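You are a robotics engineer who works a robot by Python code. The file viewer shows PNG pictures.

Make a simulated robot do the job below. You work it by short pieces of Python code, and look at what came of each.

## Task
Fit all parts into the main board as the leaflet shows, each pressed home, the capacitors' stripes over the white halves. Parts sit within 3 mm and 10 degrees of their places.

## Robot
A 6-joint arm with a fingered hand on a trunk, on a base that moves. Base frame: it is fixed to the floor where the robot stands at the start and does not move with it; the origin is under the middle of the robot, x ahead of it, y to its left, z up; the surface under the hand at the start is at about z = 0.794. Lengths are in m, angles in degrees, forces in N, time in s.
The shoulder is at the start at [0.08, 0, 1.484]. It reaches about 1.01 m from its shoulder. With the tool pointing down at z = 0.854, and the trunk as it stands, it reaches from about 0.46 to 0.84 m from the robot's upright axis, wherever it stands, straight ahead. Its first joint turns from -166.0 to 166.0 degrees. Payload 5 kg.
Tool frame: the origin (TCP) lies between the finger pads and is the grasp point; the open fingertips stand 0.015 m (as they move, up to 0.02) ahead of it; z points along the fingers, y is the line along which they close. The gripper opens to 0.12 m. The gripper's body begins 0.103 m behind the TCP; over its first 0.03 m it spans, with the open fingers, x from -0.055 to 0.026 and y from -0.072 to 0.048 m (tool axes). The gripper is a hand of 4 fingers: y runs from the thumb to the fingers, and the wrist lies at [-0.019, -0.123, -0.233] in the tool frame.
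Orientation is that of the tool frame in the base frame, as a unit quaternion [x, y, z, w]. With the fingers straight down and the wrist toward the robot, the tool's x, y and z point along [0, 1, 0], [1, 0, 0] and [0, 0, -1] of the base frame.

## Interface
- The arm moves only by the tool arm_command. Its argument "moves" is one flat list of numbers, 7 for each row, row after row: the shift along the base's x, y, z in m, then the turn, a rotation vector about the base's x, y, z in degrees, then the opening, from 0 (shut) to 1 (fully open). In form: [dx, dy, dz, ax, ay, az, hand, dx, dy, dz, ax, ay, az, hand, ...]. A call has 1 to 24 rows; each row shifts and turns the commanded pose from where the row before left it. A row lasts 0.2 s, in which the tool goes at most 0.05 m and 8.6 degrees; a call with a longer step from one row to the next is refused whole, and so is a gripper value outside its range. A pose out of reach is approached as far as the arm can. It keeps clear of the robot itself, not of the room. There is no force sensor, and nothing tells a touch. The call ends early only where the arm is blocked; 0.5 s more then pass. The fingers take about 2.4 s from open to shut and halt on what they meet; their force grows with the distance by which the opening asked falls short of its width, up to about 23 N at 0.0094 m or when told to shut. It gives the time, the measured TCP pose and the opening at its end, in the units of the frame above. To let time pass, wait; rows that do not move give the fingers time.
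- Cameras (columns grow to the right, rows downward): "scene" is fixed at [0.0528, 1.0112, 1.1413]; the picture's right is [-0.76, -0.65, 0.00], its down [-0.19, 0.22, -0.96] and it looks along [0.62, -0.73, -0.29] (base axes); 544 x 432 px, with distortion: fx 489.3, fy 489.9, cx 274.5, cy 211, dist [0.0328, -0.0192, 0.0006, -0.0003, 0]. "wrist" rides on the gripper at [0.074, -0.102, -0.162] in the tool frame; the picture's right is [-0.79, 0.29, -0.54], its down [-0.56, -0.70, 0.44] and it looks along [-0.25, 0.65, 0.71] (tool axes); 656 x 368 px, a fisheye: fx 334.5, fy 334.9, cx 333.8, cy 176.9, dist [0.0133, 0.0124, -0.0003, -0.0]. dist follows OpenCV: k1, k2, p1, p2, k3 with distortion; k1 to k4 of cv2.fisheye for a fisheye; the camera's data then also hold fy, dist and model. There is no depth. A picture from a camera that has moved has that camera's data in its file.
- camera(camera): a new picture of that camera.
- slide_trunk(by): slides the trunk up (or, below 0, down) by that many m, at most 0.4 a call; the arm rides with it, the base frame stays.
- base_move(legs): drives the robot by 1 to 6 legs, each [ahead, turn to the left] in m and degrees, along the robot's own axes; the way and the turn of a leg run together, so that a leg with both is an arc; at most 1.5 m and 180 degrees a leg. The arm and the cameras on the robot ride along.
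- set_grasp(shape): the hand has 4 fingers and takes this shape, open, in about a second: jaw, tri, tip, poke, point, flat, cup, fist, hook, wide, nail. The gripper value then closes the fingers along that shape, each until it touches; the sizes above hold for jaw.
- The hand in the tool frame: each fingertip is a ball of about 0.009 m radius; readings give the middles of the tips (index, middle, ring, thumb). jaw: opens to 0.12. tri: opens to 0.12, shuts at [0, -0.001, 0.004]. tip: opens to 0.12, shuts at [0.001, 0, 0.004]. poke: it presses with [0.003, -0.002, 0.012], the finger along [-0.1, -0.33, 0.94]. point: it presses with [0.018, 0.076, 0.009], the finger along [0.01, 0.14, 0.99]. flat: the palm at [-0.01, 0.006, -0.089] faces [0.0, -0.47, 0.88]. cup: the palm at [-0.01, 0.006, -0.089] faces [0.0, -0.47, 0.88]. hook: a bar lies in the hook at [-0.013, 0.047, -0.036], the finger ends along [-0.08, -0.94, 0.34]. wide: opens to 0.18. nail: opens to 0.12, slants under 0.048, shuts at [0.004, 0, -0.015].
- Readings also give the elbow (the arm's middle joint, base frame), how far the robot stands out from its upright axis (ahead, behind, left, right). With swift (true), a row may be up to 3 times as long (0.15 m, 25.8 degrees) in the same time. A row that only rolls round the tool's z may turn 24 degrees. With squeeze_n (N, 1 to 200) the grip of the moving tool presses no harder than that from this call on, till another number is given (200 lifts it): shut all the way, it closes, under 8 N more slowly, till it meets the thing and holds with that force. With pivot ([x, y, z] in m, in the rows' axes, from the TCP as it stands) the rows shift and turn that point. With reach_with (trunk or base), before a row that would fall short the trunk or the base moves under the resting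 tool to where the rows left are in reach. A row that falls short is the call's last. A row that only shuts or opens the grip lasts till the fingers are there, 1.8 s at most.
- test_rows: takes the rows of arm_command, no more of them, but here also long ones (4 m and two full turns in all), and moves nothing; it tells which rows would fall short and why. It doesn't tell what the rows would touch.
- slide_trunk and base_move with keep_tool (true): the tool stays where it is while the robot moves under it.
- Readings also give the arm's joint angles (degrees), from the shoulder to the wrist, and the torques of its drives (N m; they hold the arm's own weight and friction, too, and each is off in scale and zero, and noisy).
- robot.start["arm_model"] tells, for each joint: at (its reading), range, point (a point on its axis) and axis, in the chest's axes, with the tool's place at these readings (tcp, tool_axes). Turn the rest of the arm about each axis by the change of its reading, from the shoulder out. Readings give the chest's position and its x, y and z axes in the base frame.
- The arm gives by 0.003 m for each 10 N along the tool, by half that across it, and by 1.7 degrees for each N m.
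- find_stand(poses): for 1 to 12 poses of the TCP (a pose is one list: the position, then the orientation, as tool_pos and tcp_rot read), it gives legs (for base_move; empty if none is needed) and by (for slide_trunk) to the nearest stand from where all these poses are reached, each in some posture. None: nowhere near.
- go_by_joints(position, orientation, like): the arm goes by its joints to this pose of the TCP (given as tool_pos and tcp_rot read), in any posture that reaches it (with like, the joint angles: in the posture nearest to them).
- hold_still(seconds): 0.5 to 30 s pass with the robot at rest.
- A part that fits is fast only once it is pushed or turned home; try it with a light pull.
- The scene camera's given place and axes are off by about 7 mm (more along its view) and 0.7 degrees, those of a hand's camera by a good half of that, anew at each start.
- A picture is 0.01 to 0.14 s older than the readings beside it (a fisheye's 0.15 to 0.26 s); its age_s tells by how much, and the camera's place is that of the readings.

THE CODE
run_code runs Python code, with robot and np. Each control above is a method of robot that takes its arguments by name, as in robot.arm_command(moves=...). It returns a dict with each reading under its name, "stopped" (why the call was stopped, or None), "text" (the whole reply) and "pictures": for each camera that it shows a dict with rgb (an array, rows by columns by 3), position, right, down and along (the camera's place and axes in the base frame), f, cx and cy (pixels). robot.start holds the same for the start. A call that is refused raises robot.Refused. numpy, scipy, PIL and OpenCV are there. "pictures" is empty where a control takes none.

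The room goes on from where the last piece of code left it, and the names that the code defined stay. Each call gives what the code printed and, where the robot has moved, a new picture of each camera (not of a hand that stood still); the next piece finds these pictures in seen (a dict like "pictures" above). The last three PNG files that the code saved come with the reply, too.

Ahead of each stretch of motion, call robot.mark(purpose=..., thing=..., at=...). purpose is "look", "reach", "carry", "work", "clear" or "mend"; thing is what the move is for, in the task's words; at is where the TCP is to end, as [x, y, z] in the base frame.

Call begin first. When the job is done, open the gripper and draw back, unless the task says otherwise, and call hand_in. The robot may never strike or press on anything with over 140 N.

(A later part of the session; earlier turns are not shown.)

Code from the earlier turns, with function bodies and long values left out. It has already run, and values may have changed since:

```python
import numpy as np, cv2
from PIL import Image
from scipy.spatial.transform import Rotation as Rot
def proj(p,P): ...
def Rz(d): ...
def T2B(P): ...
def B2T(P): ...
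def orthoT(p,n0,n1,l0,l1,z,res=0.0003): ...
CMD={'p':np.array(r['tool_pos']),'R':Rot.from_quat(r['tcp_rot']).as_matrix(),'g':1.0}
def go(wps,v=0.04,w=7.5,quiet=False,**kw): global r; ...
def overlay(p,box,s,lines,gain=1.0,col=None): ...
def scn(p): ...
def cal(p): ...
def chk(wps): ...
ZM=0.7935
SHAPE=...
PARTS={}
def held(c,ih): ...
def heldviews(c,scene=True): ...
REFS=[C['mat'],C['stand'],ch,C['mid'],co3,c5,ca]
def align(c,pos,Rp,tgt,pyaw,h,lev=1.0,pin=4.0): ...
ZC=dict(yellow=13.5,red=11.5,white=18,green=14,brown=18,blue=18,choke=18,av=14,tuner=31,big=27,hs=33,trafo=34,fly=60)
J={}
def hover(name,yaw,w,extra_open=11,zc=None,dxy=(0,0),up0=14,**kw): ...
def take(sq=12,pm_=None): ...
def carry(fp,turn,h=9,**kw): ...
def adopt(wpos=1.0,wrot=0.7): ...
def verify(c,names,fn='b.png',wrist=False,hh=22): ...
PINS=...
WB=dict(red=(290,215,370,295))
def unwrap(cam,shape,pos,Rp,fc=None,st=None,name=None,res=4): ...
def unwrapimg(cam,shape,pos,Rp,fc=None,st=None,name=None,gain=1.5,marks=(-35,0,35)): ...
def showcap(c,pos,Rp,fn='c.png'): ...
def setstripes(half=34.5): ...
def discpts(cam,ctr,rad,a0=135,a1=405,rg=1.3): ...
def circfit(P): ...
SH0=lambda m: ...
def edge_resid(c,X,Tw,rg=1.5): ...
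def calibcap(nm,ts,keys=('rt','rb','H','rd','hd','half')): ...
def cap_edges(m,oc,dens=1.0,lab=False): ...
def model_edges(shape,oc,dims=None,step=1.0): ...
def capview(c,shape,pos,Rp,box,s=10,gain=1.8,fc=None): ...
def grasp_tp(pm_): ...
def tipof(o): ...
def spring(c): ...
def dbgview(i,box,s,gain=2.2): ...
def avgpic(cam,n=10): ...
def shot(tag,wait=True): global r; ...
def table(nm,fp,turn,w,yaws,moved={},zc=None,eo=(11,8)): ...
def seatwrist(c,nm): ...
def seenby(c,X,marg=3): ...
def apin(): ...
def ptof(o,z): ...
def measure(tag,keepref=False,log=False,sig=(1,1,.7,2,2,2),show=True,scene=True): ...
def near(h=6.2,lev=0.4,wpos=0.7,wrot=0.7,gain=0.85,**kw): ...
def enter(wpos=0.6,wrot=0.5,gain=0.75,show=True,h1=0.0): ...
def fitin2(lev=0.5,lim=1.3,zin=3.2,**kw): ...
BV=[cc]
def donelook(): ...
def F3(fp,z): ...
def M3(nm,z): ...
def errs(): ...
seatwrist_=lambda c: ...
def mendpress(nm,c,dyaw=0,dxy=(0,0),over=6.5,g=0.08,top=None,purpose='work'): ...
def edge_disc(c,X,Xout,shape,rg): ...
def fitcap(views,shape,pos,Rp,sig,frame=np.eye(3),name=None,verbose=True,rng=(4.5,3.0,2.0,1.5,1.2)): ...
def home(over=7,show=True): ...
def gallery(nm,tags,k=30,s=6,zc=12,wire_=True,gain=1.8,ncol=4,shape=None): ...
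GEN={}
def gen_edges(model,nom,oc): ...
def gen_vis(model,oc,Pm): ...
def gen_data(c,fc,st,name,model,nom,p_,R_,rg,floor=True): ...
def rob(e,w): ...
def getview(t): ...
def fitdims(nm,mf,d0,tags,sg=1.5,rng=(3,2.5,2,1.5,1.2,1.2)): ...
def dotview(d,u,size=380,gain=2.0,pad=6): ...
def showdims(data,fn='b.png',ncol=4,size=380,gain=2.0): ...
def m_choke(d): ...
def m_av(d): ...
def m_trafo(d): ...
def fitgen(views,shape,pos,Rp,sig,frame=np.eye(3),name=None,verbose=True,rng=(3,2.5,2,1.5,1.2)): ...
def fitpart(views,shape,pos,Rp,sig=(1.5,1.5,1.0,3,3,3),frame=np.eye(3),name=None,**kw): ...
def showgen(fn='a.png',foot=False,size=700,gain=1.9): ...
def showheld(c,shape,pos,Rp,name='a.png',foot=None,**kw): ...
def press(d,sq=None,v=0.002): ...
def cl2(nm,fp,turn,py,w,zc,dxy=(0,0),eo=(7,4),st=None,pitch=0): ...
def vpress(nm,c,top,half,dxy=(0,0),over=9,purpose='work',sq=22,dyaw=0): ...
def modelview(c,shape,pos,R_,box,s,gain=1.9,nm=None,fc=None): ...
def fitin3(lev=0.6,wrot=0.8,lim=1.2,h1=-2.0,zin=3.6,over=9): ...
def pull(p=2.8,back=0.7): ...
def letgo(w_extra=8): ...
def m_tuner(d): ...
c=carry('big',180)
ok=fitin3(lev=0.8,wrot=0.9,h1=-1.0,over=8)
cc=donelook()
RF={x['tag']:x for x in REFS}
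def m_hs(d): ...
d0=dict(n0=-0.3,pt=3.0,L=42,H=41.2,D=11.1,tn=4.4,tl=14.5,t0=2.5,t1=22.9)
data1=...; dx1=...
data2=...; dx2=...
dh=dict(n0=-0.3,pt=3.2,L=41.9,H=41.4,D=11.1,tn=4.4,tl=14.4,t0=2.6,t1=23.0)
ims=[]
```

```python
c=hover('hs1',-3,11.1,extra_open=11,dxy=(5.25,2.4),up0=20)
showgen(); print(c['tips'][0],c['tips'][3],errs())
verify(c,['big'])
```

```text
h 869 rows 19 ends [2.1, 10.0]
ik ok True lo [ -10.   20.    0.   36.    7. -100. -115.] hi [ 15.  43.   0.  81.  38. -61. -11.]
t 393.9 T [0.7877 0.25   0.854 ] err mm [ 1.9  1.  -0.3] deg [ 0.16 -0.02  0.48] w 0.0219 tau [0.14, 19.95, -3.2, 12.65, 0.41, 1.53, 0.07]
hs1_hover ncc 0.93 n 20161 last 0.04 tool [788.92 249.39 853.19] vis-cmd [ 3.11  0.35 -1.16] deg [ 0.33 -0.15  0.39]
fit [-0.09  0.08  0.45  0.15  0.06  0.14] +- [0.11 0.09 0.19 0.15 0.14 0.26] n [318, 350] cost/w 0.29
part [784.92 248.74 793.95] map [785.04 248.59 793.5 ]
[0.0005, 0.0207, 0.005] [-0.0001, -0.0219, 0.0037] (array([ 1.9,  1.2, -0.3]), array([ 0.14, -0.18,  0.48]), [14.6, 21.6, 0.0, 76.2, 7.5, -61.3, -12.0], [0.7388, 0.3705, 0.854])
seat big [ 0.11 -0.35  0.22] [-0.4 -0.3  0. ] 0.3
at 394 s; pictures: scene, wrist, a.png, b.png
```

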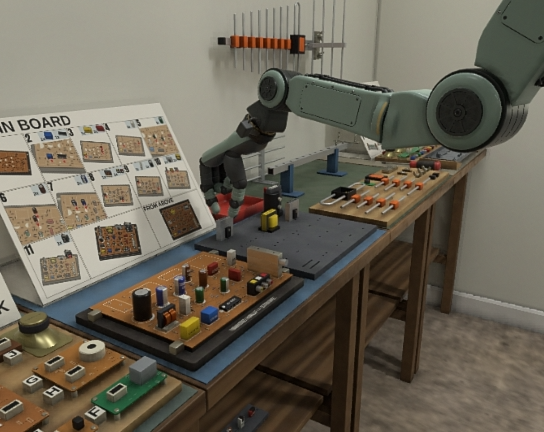

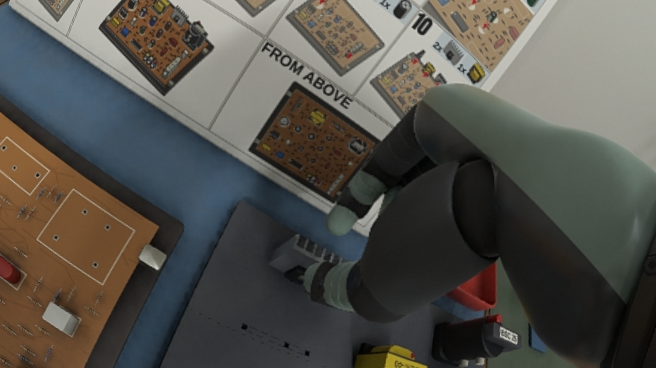

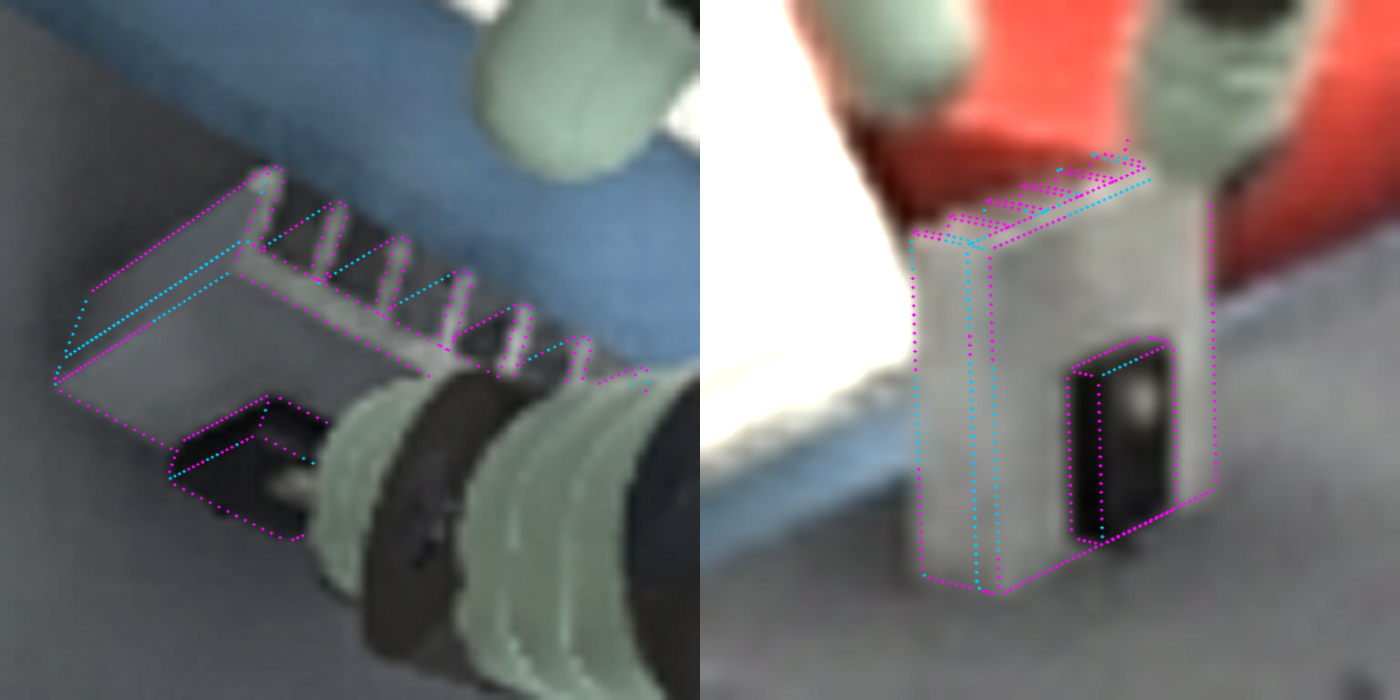

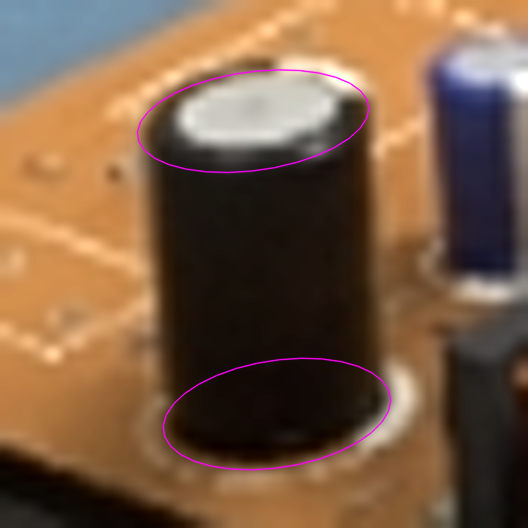

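```python
c=take(18); print(c['tips'][0],c['tips'][3])
c=carry('hsL',90,h=10); print(errs())
s_=scn(c['scene']); pm=J['pm']
im=orthoT(s_,(pm[0]-20)/1000,(pm[0]+20)/1000,(pm[1]-30)/1000,(pm[1]+30)/1000,ZM,0.0001).copy(); im=np.clip(im*2.0,0,255).astype(np.uint8)
for a,b in PINS['hs']: cv2.drawMarker(im,(int(300-b*10),int(200-a*10)),(255,0,255),cv2.MARKER_CROSS,10,1)
v=proj(s_,T2B(pm/1000))[0].round().astype(int); box=(v[0]-15,v[1]-10,v[0]+15,v[1]+10)
L=[proj(s_,T2B((pm+[a,b,0]+1.5*np.array([[1,1,0],[1,-1,0],[-1,-1,0],[-1,1,0],[1,1,0]]))/1000)) for a,b in PINS['hs']]
Image.fromarray(np.hstack([im[:400],overlay(s_,box,20,L,2.0)])).save('b.png')
```

```text
corr [  1.5   0.4 -21.7]
t 396.6 grip w 0.0066 tips [0.0019, 0.0107, 0.0052] [-0.0002, -0.0135, 0.003] err [ 3.9  2.4 -2.1] None
hs1_grip ncc 0.98 n 23242 last 0.03 tool [790.77 250.35 831.51] vis-cmd [ 3.51  0.87 -1.15] deg [ 0.33 -0.17  0.41]
fit [ 0.12 -0.04  0.35  0.67  0.33  1.11] +- [0.17 0.11 0.21 0.27 0.26 0.52] n [187, 271] cost/w 0.26
in hand [-1.89 -5.85 37.64]
[0.0019, 0.0107, 0.0052] [-0.0002, -0.0135, 0.003]
h 867 rows 16 ends [58.4, 14.6]
ik ok True lo [ -8.  20.   0.  56.   7. -83. -80.] hi [ 15.  33.   0.  80.  36. -57. -12.]
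t 400.3 T [0.7309 0.5774 0.8515] err mm [ 2.8  2.4 -0.7] deg [-0.22  0.14  0.3 ] w 0.0048 tau [1.61, 22.95, -2.98, 12.06, 1.69, 0.49, 0.15]
hs1_over ncc 0.90 n 20153 last 0.03 tool [733.12 579.51 850.8 ] vis-cmd [ 4.99  4.54 -1.39] deg [-0.09  0.16  0.18]
fit [ 1.01 -0.15 -0.69  1.15  2.99 -0.6 ] +- [0.09 0.11 0.17 0.34 0.27 0.43] n [100, 429] cost/w 0.44
pred [-0.25  1.66  9.78] fit [-2.69  1.11 10.53] rot [-1.6  3.6  0.8] top [-0.13  2.25] tips [0.0019, 0.0107, 0.0052] [0.0019, -0.0133, 0.0034] tau [1.38, 23.55, -3.17, 11.65, 1.59, 0.27, 0.25]
(array([ 3.3,  2.6, -0.8]), array([-0.22,  0.14,  0.19]), [-8.0, 34.4, 0.0, 54.7, 36.2, -81.6, -80.1], [0.6319, 0.685, 0.8514])
at 401 s; pictures: scene, wrist, a.png, b.png
```

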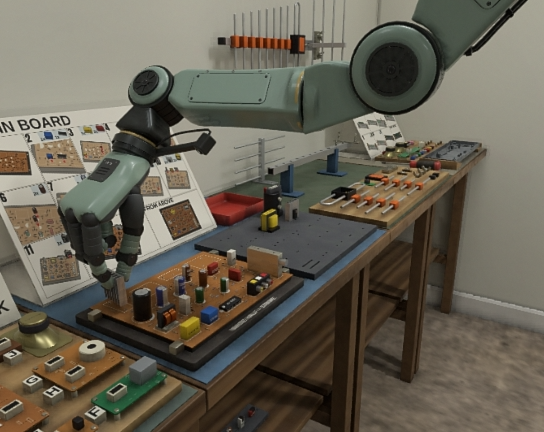

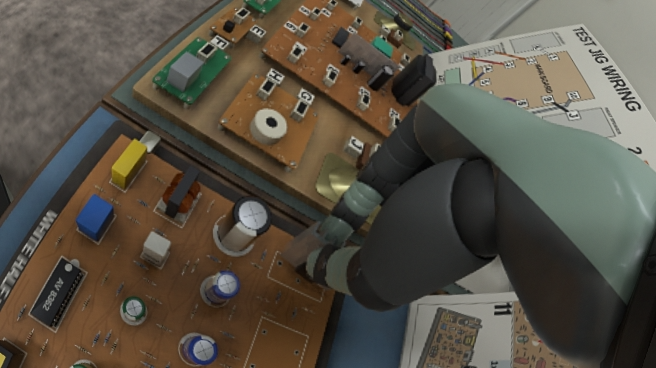

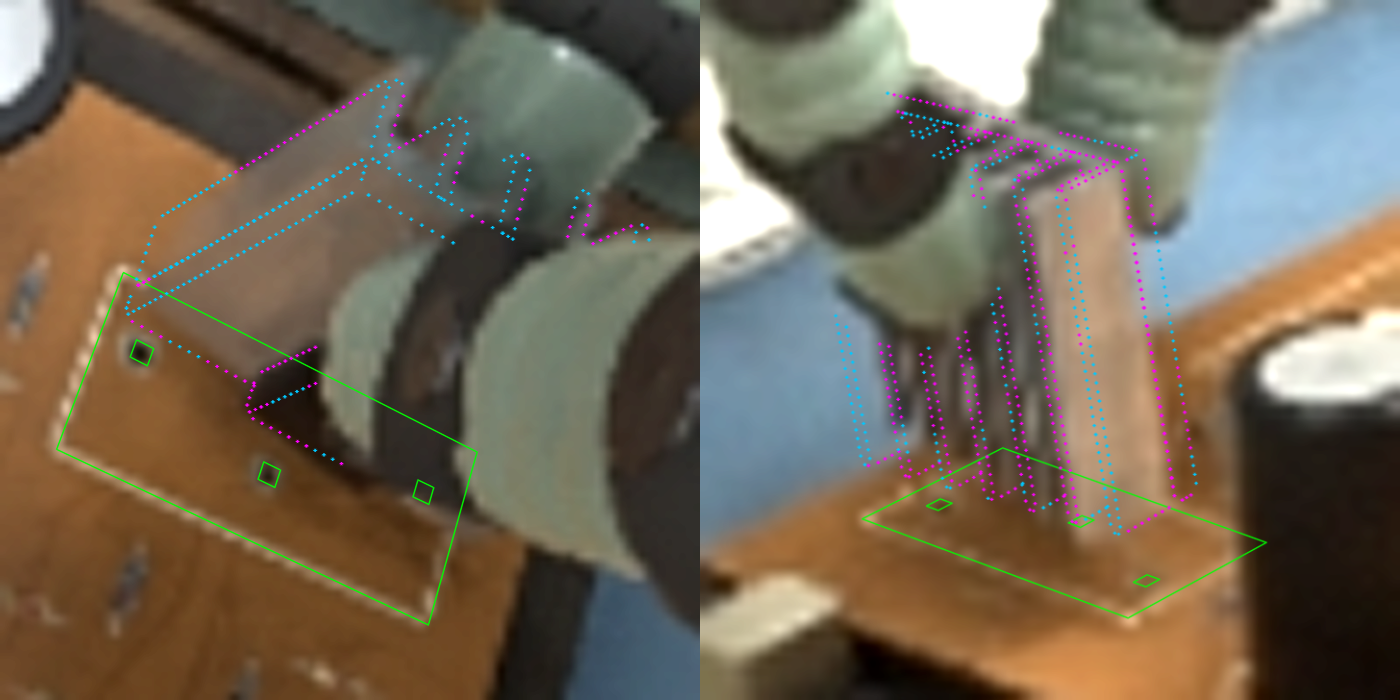

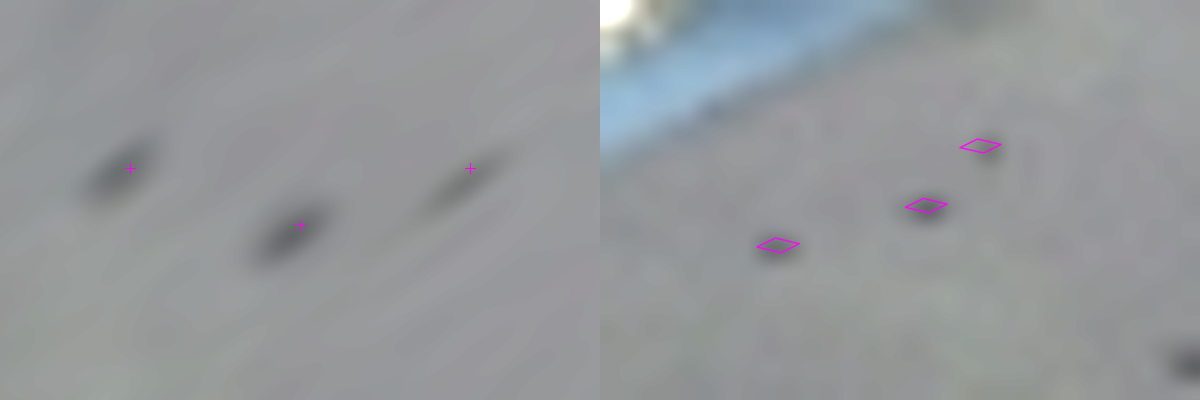

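```python
GEN['hsbox']=[('b',(5.25,0,20.7),(11.1,41.9,41.4),1),GEN['hs'][-1]]; ZC['hsbox']=ZC['hs']
c=J['c']; pos,Rp=J['pred']; res=[]
for dn in(-1.5,0,1.5,3):
    for ry in(-2,0,2):
        R1=Rot.from_rotvec([0,np.radians(ry),0]).as_matrix()@Rp; p1=pos+Rp@[0,0,33]+[dn*0.3,0,0]-R1@[0,0,33]+[dn*0.3,0,0]
        o=fitgen(heldviews(c),'hsbox',p1,R1,(1,1,.7,2,2,2),c['tR'],'hs1',verbose=False,rng=(2,1.5,1.2,1.0)); res.append(o)
        print(dn,ry,(o[0]-J['tgt']).round(2),np.degrees(Rot.from_matrix(o[1]@Rz(-90)).as_rotvec()).round(1),round(o[2],3))
o=min(res,key=lambda o:o[2]); o=fitgen(heldviews(c),'hs',o[0],o[1],(.5,.5,.5,1,1,1),c['tR'],'hs1',rng=(1.2,1.0,1.0)); J['fit']=o; showgen(foot=True)
print((o[0]-J['tgt']).round(2),np.degrees(Rot.from_matrix(o[1]@Rz(-90)).as_rotvec()).round(1))
```

```text
-1.5 -2 [-1.46  1.71  9.51] [ 0.1  0.4 -3.2] 0.388
-1.5 0 [-1.49  1.69  9.51] [-0.   0.5 -3.1] 0.371
-1.5 2 [-1.92  1.5   9.78] [-0.2  1.1 -1.3] 0.324
0 -2 [-0.72  2.91  9.97] [ 0.7 -0.1 -0.9] 0.329
0 0 [-1.9   0.6   9.84] [-3.1  1.6 -7.6] 0.414
0 2 [-2.04  0.49  9.97] [-3.3  1.9 -7.8] 0.401
1.5 -2 [1.98 0.14 9.68] [-2.4 -0.1 -1.9] 0.357
1.5 0 [0.28 0.75 9.8 ] [-1.6  1.7 -3.6] 0.396
1.5 2 [-2.41  0.55 10.11] [-2.7  4.2 -7.4] 0.403
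3 -2 [3.15 0.4  9.22] [-2.1 -1.7 -4.4] 0.385
3 0 [0.92 0.67 9.7 ] [-1.7  1.2 -2.6] 0.368
3 2 [0.81 0.78 9.61] [-1.4  1.3 -2.5] 0.372
fit [ 0.07 -0.02  0.36  0.51  0.55 -1.36] +- [0.09 0.1  0.15 0.32 0.3  0.38] n [91, 373] cost/w 0.31
[-2.25  1.25  9.43] [-0.7  1.7  0. ]
at 401 s; pictures: a.png
```

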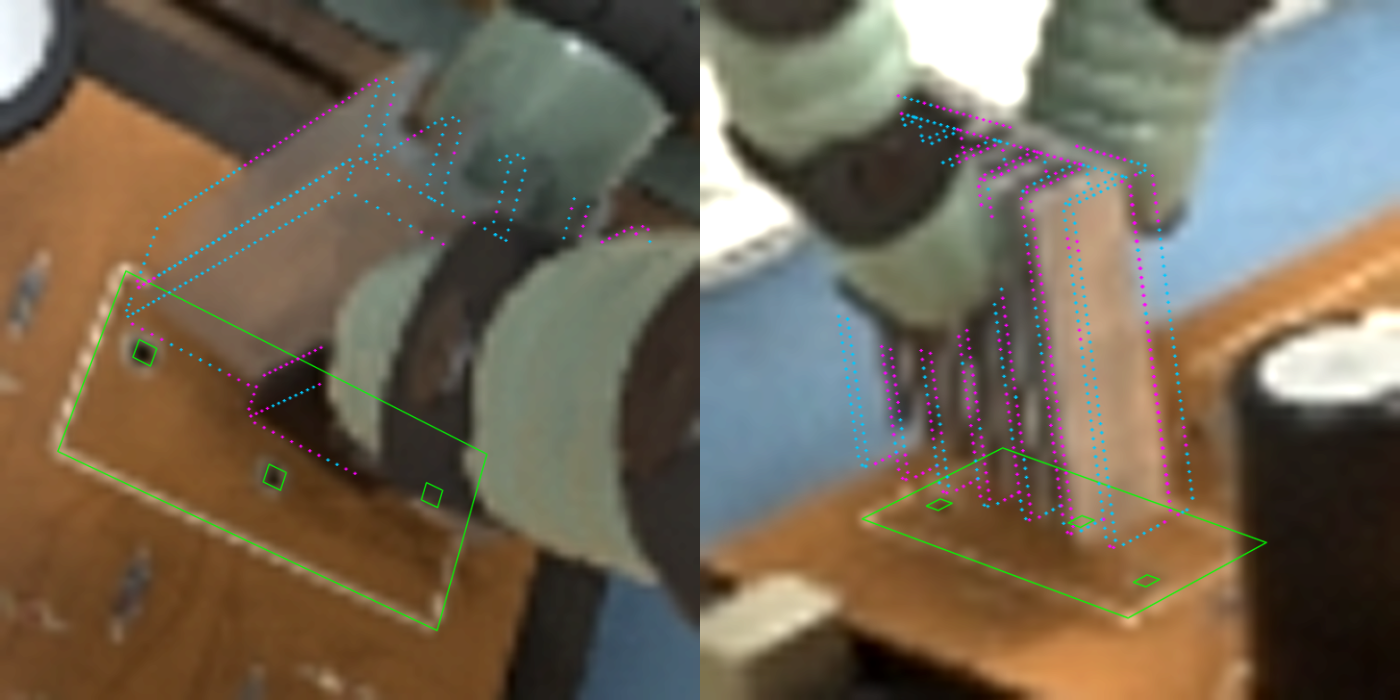

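```python
res=[]
for yw in(-7,-10,-13,-16,-19):
    for dn in(-1,1):
        R1=Rz(yw)@Rp; ctr_=np.array([5.25,2.4,33]); p1=pos+Rp@ctr_+[dn,0,0]-R1@ctr_
        o=fitgen(heldviews(c),'hs',p1,R1,(1,1,.7,2,2,2),c['tR'],'hs1',verbose=False,rng=(2,1.5,1.2,1.0)); sc=sum((d['w']**2).sum() for d in J['data']); res.append(o+(sc,))
        print(yw,dn,(o[0]-J['tgt']).round(2),np.degrees(Rot.from_matrix(o[1]@Rz(-90)).as_rotvec()).round(1),round(o[2],3),round(sc))
o=min(res,key=lambda o:o[2]/o[3]); o=fitgen(heldviews(c),'hs',o[0],o[1],(.7,.7,.7,1.5,1.5,1.5),c['tR'],'hs1',rng=(1.2,1.0,1.0)); J['fit']=o; showgen(foot=True)
print((o[0]-J['tgt']).round(2),np.degrees(Rot.from_matrix(o[1]@Rz(-90)).as_rotvec()).round(1),c['tR'].T@(o[0]+o[1]@[5.25,0,33]-c['tp']))
```

```text
-7 -1 [-2.27 -0.14 11.24] [ -2.7   0.9 -11.4] 0.284 136
-7 1 [-1.83  1.9  10.67] [-0.7  3.3 -7.1] 0.348 108
-10 -1 [-2.3  -0.18 11.26] [ -2.7   0.9 -11.6] 0.269 136
-10 1 [-1.8   1.74 10.94] [-0.5  2.9 -7.9] 0.35 109
-13 -1 [-2.3  -0.18 11.26] [ -2.7   0.9 -11.7] 0.27 137
-13 1 [-2.400e+00  1.000e-02  1.099e+01] [ -1.7   2.8 -11.7] 0.29 127
-16 -1 [-2.31 -0.2  11.28] [ -2.7   0.9 -11.8] 0.282 136
-16 1 [-1.4   0.73  9.91] [ -0.9   1.7 -17.8] 0.334 85
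-19 -1 [-2.63  1.24  9.13] [ -1.4   1.  -18.7] 0.281 90
-19 1 [-1.46  0.59 10.12] [ -1.4   1.9 -18. ] 0.343 87
fit [-0.    0.01 -0.07  0.12 -0.02 -0.02] +- [0.07 0.08 0.12 0.24 0.21 0.29] n [123, 491] cost/w 0.24
[-2.3  -0.23 11.33] [ -2.8   0.9 -11.7] [-1.17093398 -1.1446367   3.38201915]
at 401 s; pictures: a.png
```

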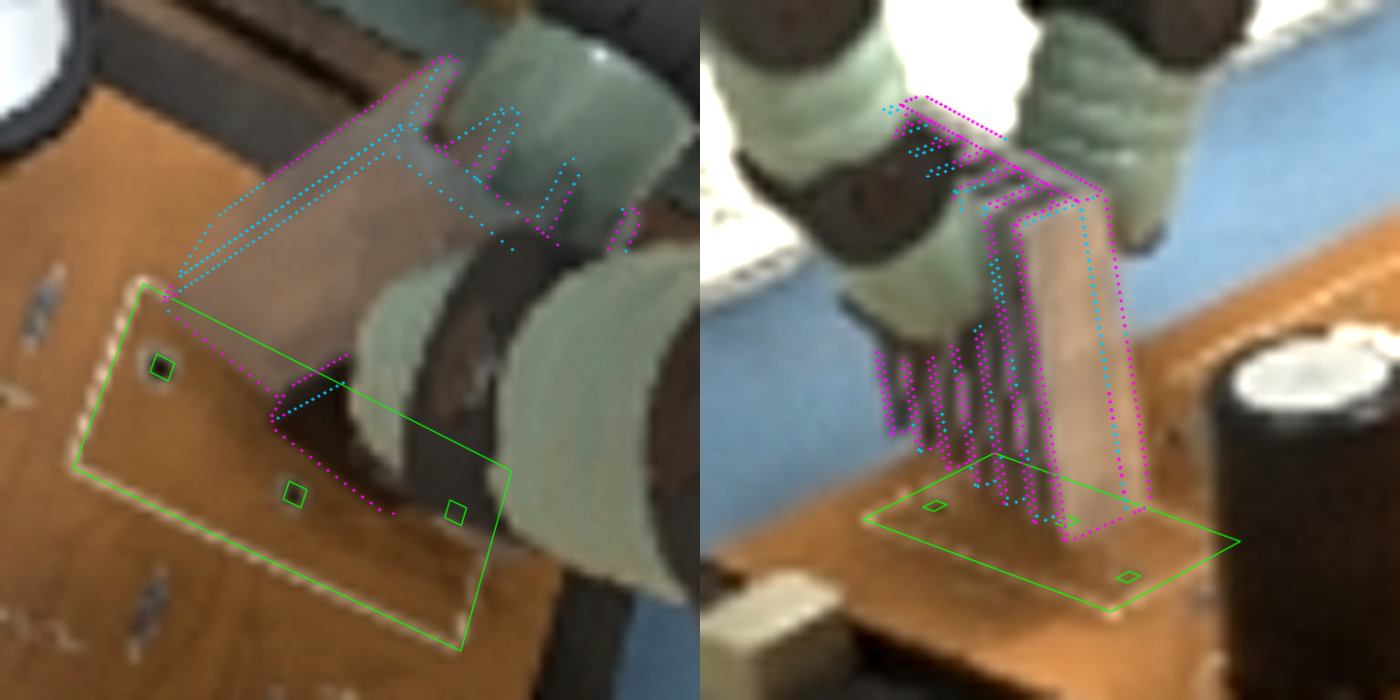

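```python
P_,R_=J['fit'][:2]; pc,Rc,d,rv=align(c,P_,R_,J['tgt'],90,-7,lev=0.95,pin=4.5); ok=chk([(pc,Rc,0,0.004)])
if ok:
    adopt(1,1); pc,Rc,d,rv=align(c,P_,R_,J['tgt'],90,6.3,lev=0.95,pin=4.5); print(d.round(2),rv.round(1))
    go([(pc,Rc,0,0.002)],w=4,quiet=True); CMD['yaw']+=rv[2]; c=measure('near',sig=(.6,.6,.5,1.5,1.5,2)); print(errs())
```

```text
ik ok True lo [ -8.  34.   0.  41.  36. -82. -97.] hi [ -7.  40.   0.  55.  40. -82. -80.]
[ 0.35 -1.52 -4.71] [ 2.7 -0.8 11.7]
hs1_near ncc 0.96 n 25696 last 0.03 tool [734.21 577.19 846.33] vis-cmd [ 5.74  3.74 -1.14] deg [0.23 0.14 0.4 ]
fit [-1.32  0.37 -0.02  0.53 -0.25 -5.29] +- [0.07 0.1  0.14 0.26 0.21 0.37] n [180, 434] cost/w 0.37
pred [ 0.76 -0.56  6.51] fit [ 2.29 -0.24  6.57] rot [-0.3 -0.5  5.5] top [ 1.89 -0.03] tips [0.0019, 0.0107, 0.0052] [0.0011, -0.012, 0.0024] tau [1.14, 23.86, -2.36, 11.43, 1.63, -0.03, 0.19]
(array([ 3.2,  1. , -0.1]), array([0.25, 0.15, 0.64]), [-6.8, 40.0, 0.0, 42.6, 40.1, -83.8, -95.5], [0.6327, 0.6819, 0.8474])
at 402 s; pictures: scene, wrist, a.png
```

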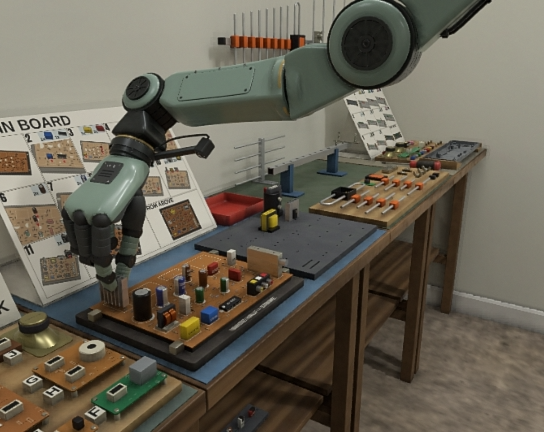

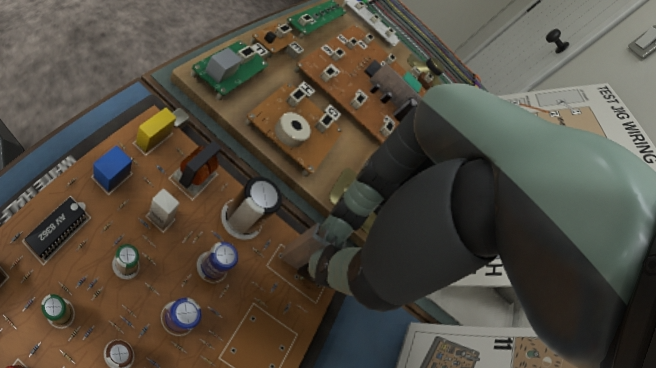

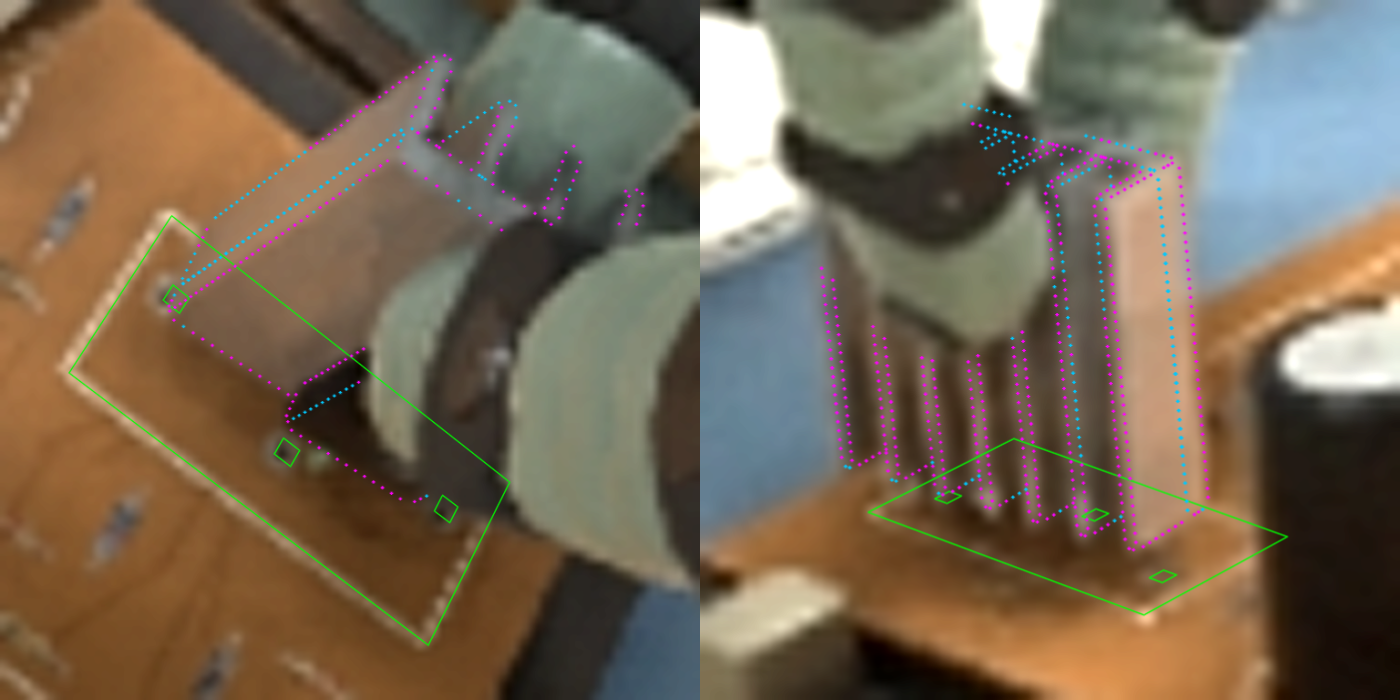

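```python
adopt(1,1); c=measure('near1',sig=(.6,.6,.5,1.5,1.5,2.5)); print(errs())
```

```text
hs1_near1 ncc 0.96 n 25664 last 0.04 tool [734.19 577.26 846.34] vis-cmd [ 5.72  3.81 -1.14] deg [0.21 0.16 0.37]
fit [-0.02  0.02  0.03 -0.07  0.17 -0.32] +- [0.07 0.1  0.14 0.26 0.21 0.37] n [162, 461] cost/w 0.35
pred [ 2.26 -0.18  6.58] fit [ 2.2  -0.13  6.55] rot [-0.3 -0.4  5.8] top [1.92 0.06] tips [0.0019, 0.0107, 0.0052] [0.0011, -0.012, 0.0024] tau [0.9, 24.15, -2.18, 10.87, 1.59, -0.04, 0.24]
(array([ 3.2,  1. , -0.1]), array([0.25, 0.15, 0.64]), [-6.8, 40.0, 0.0, 42.6, 40.1, -83.8, -95.5], [0.6327, 0.6819, 0.8474])
at 403 s; pictures: scene, wrist, a.png
```

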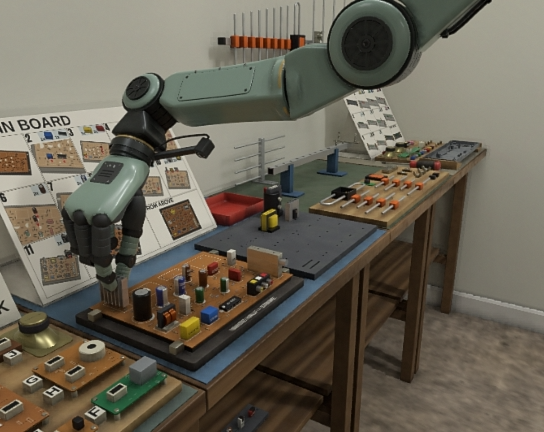

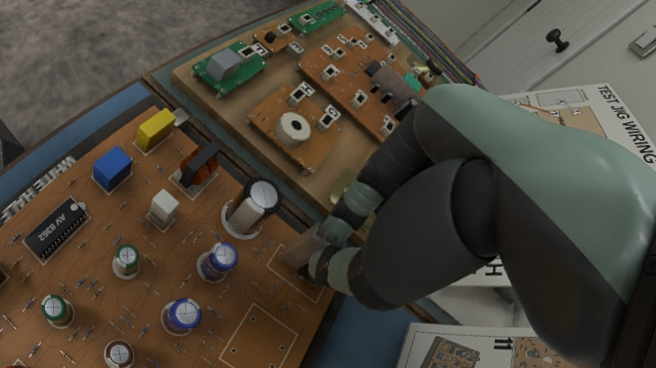

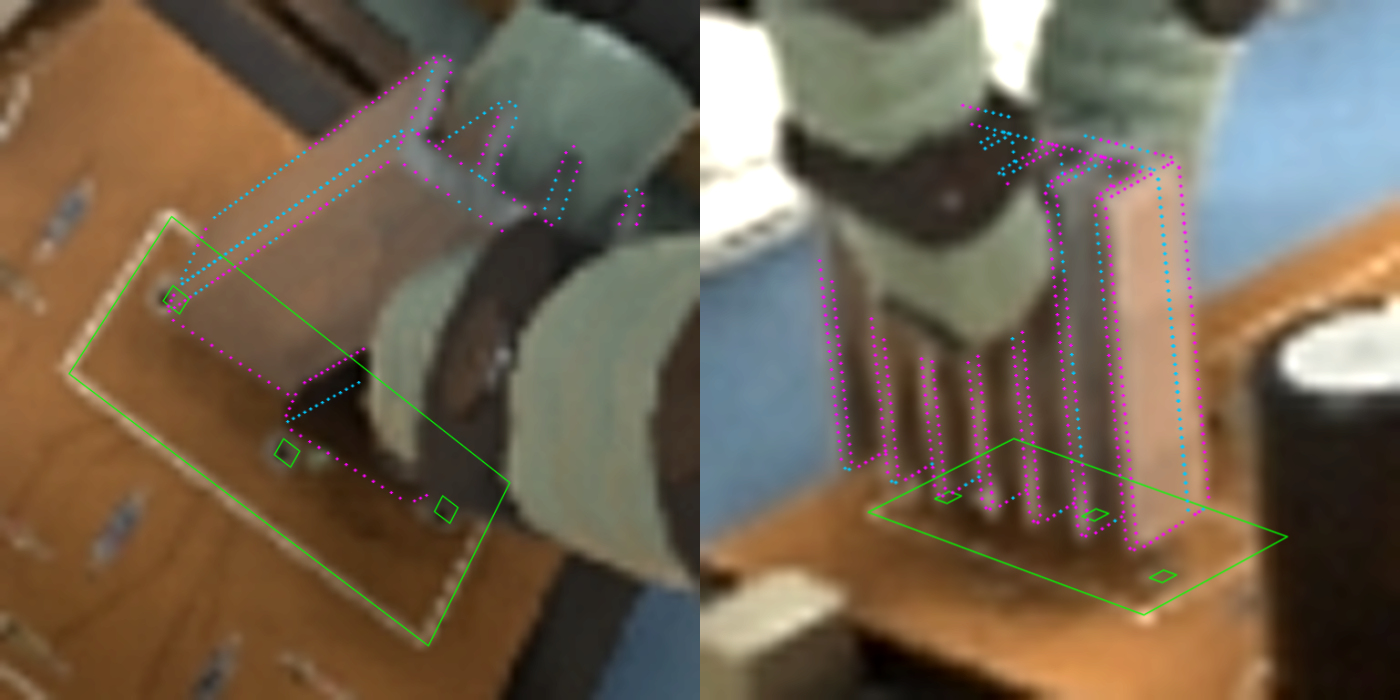

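```python
P_,R_=adopt(1,1); pc,Rc,d,rv=align(c,P_,R_,J['tgt'],90,6.0,lev=0.5,pin=4.5); print(d.round(2),rv.round(1)); pc=pc-np.r_[d[:2],0]*0.1/1000
go([(pc,Rc,0,0.0015)],w=2,quiet=True); CMD['yaw']+=rv[2]; c=measure('near2',sig=(.6,.6,.5,1.5,1.5,2.5)); print(errs())
```

```text
[-1.53  0.3  -0.52] [ 0.1  0.2 -5.8]
hs1_near2 ncc 0.97 n 23709 last 0.04 tool [731.7  577.28 846.31] vis-cmd [ 4.6   3.56 -0.64] deg [0.1  0.08 0.52]
fit [-0.43  0.1   0.04 -1.45  0.05 -2.58] +- [0.07 0.09 0.13 0.25 0.21 0.34] n [174, 466] cost/w 0.36
pred [-0.93 -0.34  6.51] fit [-0.51  0.44  6.48] rot [ 1.1 -0.2  2.7] top [-0.67 -0.39] tips [0.0019, 0.0107, 0.0052] [0.0005, -0.0134, 0.0024] tau [0.71, 23.73, -2.97, 10.47, 1.49, 0.14, 0.22]
(array([1.5, 1.2, 0.8]), array([0.03, 0.1 , 0.65]), [-6.7, 36.3, 0.0, 49.4, 39.9, -82.7, -89.1], [0.6296, 0.6819, 0.8478])
at 404 s; pictures: scene, wrist, a.png
```

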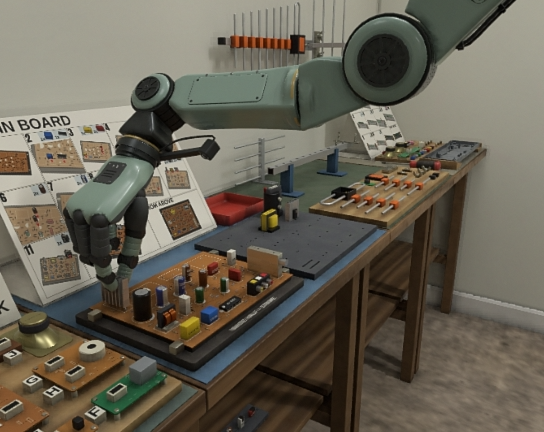

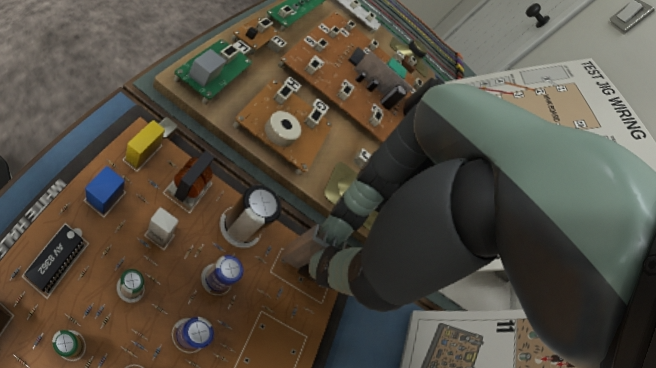

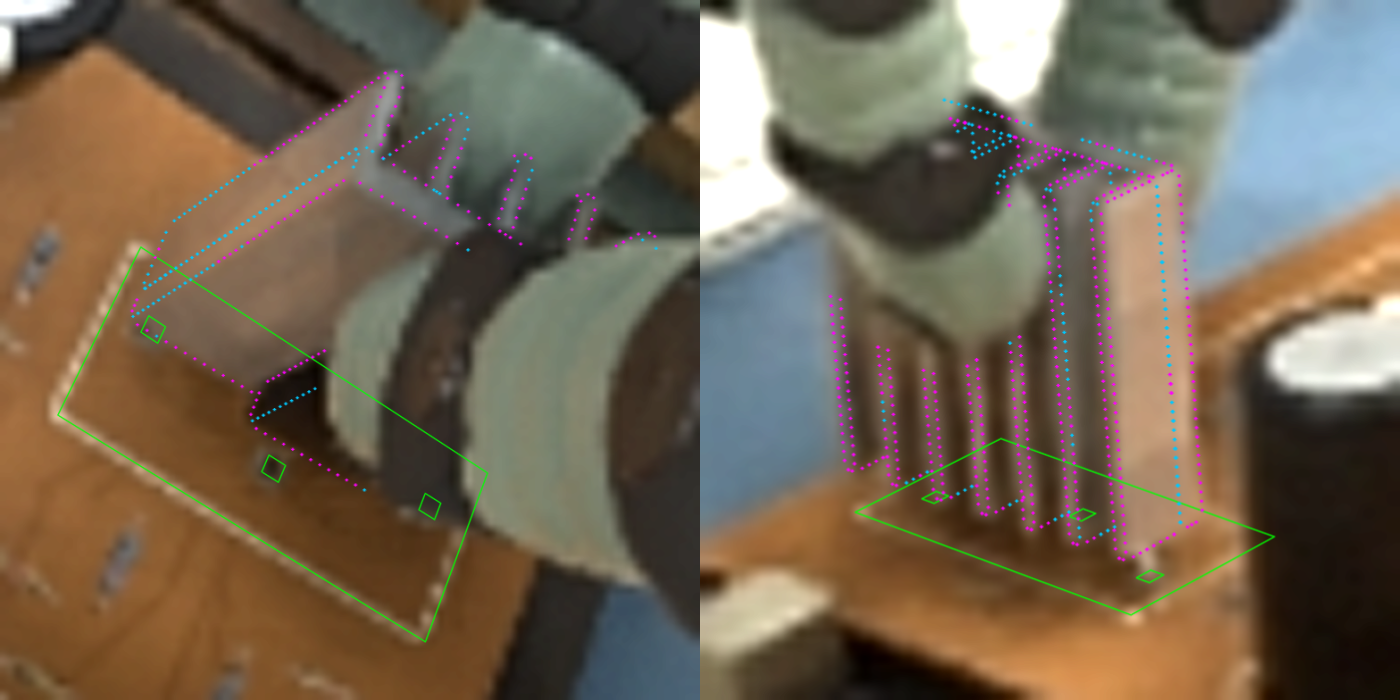

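View /tmp/a.png

```text
The path /tmp/a.png does not exist. Please provide a valid path.
```

```python
import inspect
c=measure('near3',sig=(.6,.6,.5,1.5,1.5,2.5)); print(errs())
print(WB, J['g'], CMD)
```

```text
hs1_near3 ncc 0.97 n 23751 last 0.02 tool [731.79 577.37 846.3 ] vis-cmd [ 4.69  3.64 -0.65] deg [0.11 0.08 0.52]
fit [-0.33  0.09  0.06 -1.28  0.22 -2.59] +- [0.07 0.09 0.14 0.25 0.21 0.33] n [169, 465] cost/w 0.36
pred [-0.84 -0.25  6.5 ] fit [-0.58  0.44  6.45] rot [ 1.  -0.1  2.8] top [-0.63 -0.26] tips [0.0035, 0.0106, 0.005] [0.0005, -0.0134, 0.0024] tau [1.23, 23.57, -2.48, 11.06, 1.48, 0.14, 0.1]
(array([1.5, 1.2, 0.8]), array([0.03, 0.1 , 0.65]), [-6.7, 36.3, 0.0, 49.4, 39.9, -82.7, -89.1], [0.6296, 0.6819, 0.8478])
{'red': (290, 215, 370, 295), 'white': (285, 210, 370, 295), 'green': (275, 205, 375, 305), 'brown': (275, 205, 375, 305), 'blue': (275, 205, 375, 305)} 0.18416666666666667 {'p': array([0.6282764 , 0.68051273, 0.84695161]), 'R': array([[-0.98100146, -0.19397507,  0.00313024],
       [-0.19357838,  0.97980399,  0.05011536],
       [-0.01278815,  0.0485573 , -0.99873853]]), 'g': 0, 'yaw': np.float64(92.17332796035863)}
at 405 s; pictures: scene, wrist, a.png
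```

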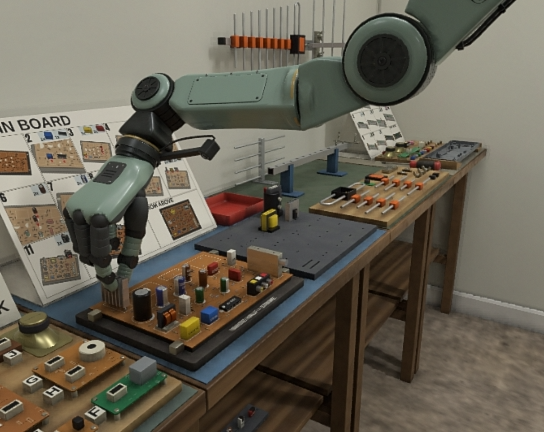

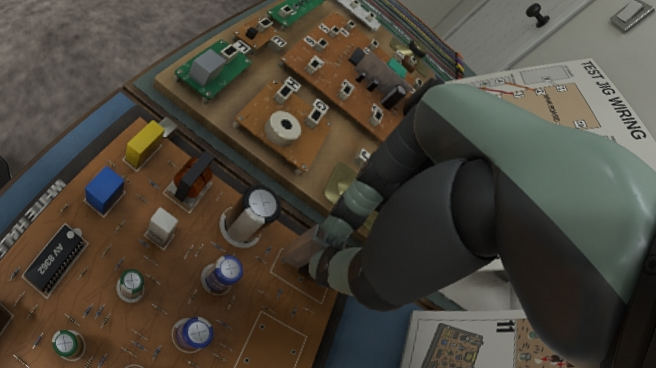

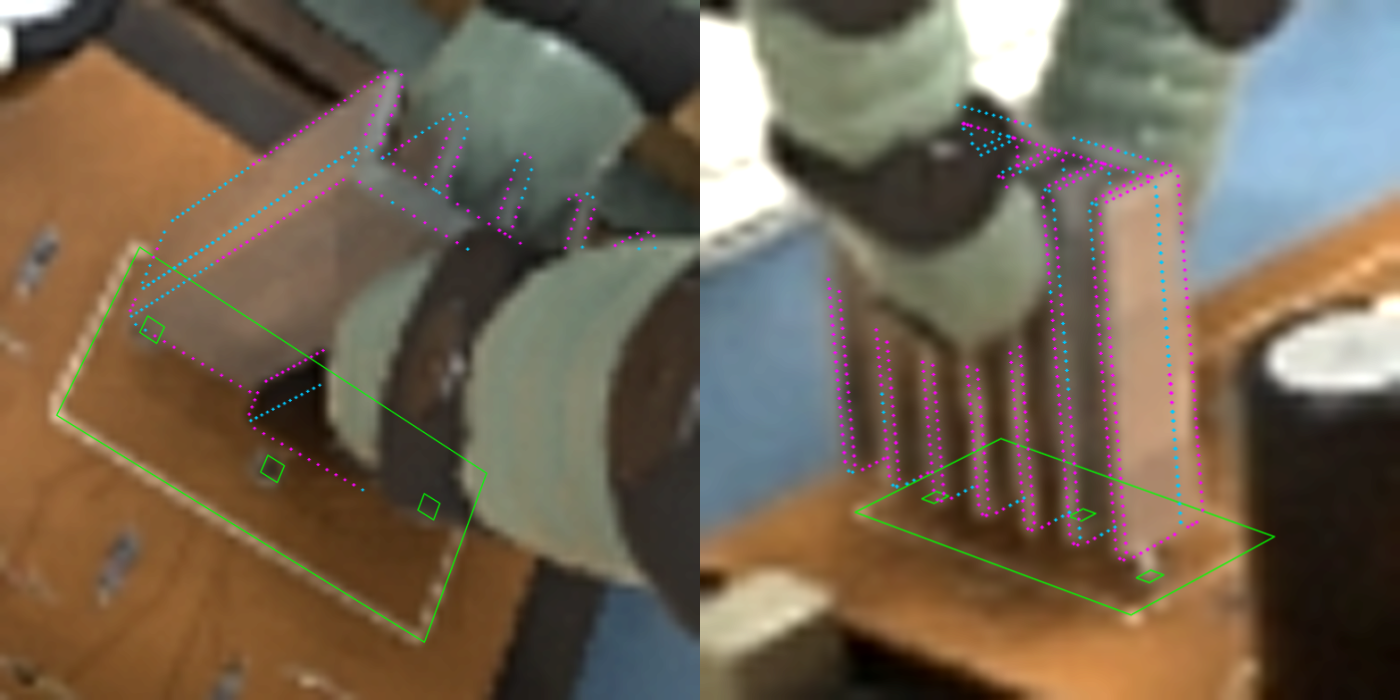

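```python
adopt(1,1); J['pred']=held(J['c'],J['ih'])
z=enter(wpos=1,wrot=1,gain=0.85,h1=0.5); J['cmd0']=B2T(CMD['p'])*1000
```

```text
last corr [ 0.82 -0.41 -0.7 ] [-0.   0.  -2.8]
hs1_in ncc 0.97 n 22960 last 0.02 tool [731.46 577.82 845.01] vis-cmd [3.67 4.44 4.  ] deg [0.18 0.02 0.14]
fit [ 0.   -0.23 -0.95  0.71 -1.06 -1.82] +- [0.06 0.09 0.13 0.22 0.21 0.32] n [169, 459] cost/w 0.35
pred [-1.16  0.81  5.15] fit [-0.64  0.19  6.09] rot [ 0.3 -1.3  1.4] top [-1.58 -0.04] tips [0.0035, 0.0106, 0.005] [0.0005, -0.0134, 0.0024] tau [2.25, 19.07, -2.97, 8.67, 0.2, 1.09, -0.15]
entered to 5.2 spring 4.7
at 406 s; pictures: scene, wrist, a.png
```

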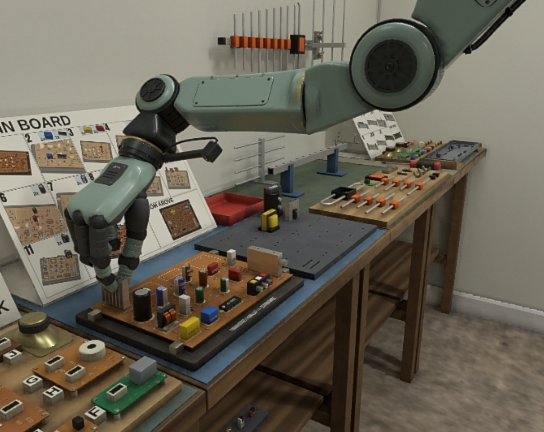

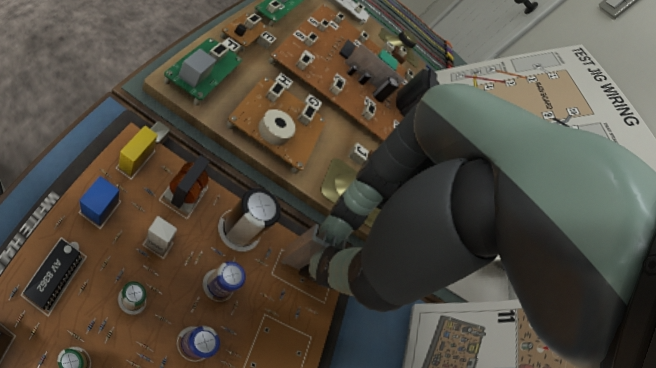

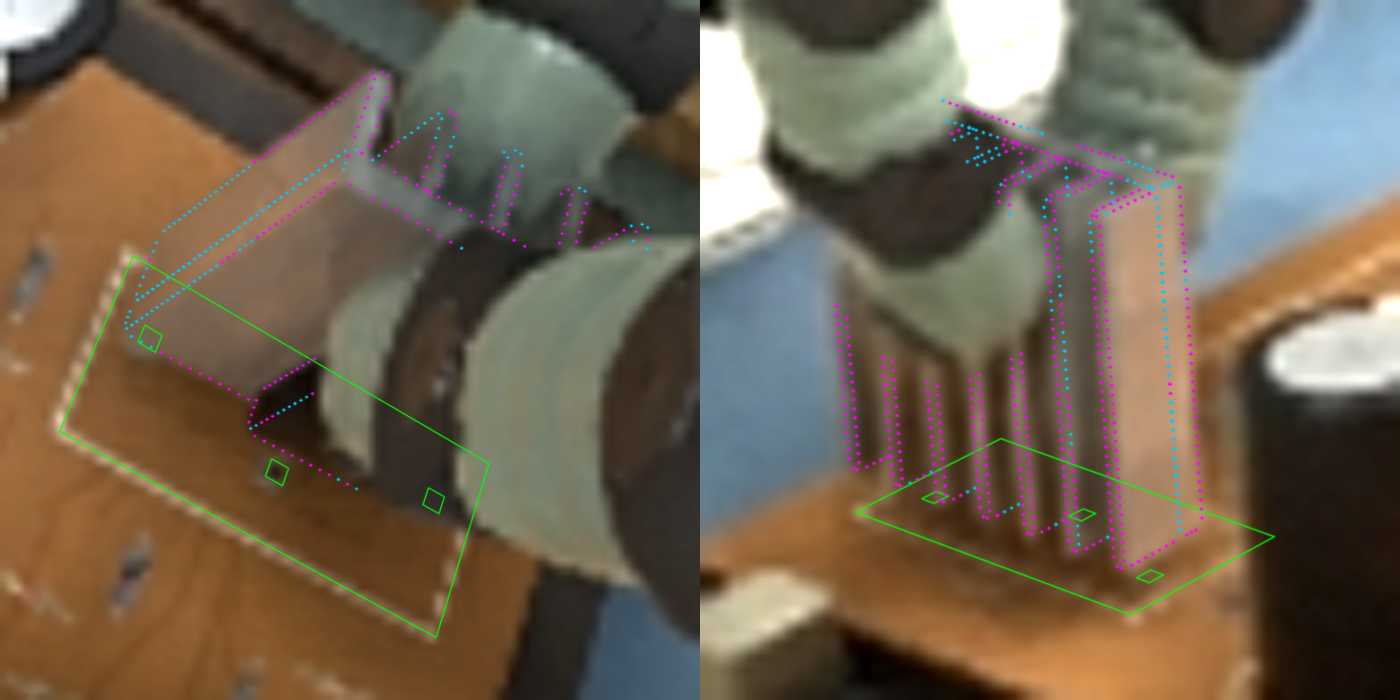

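```python
print(list(J['all'].keys()))
def crop(cam,box,s,gain=1.8):
    im=cam['rgb'][box[1]:box[3],box[0]:box[2]].astype(np.float32)*gain
    return np.clip(cv2.resize(im,None,fx=s,fy=s,interpolation=cv2.INTER_CUBIC),0,255).astype(np.uint8)
rows=[]
for tag in ['over','near3','in']:
    c=J['all'][tag]; u=proj(c,T2B((J['tgt']+[0,0,2])/1000))[0].round().astype(int); s_=scn(c['scene']); v=proj(s_,T2B((J['tgt']+[0,0,2])/1000))[0].round().astype(int)
    rows.append(np.hstack([crop(c,(u[0]-30,u[1]-20,u[0]+30,u[1]+20),11,2.3),crop(s_,(v[0]-22,v[1]-15,v[0]+22,v[1]+15),15,1.8)[:440]]))
Image.fromarray(np.vstack(rows)).save('a.png')
```

```text
['over', 'near', 'near1', 'near2', 'near3', 'in']
at 406 s; pictures: a.png
```

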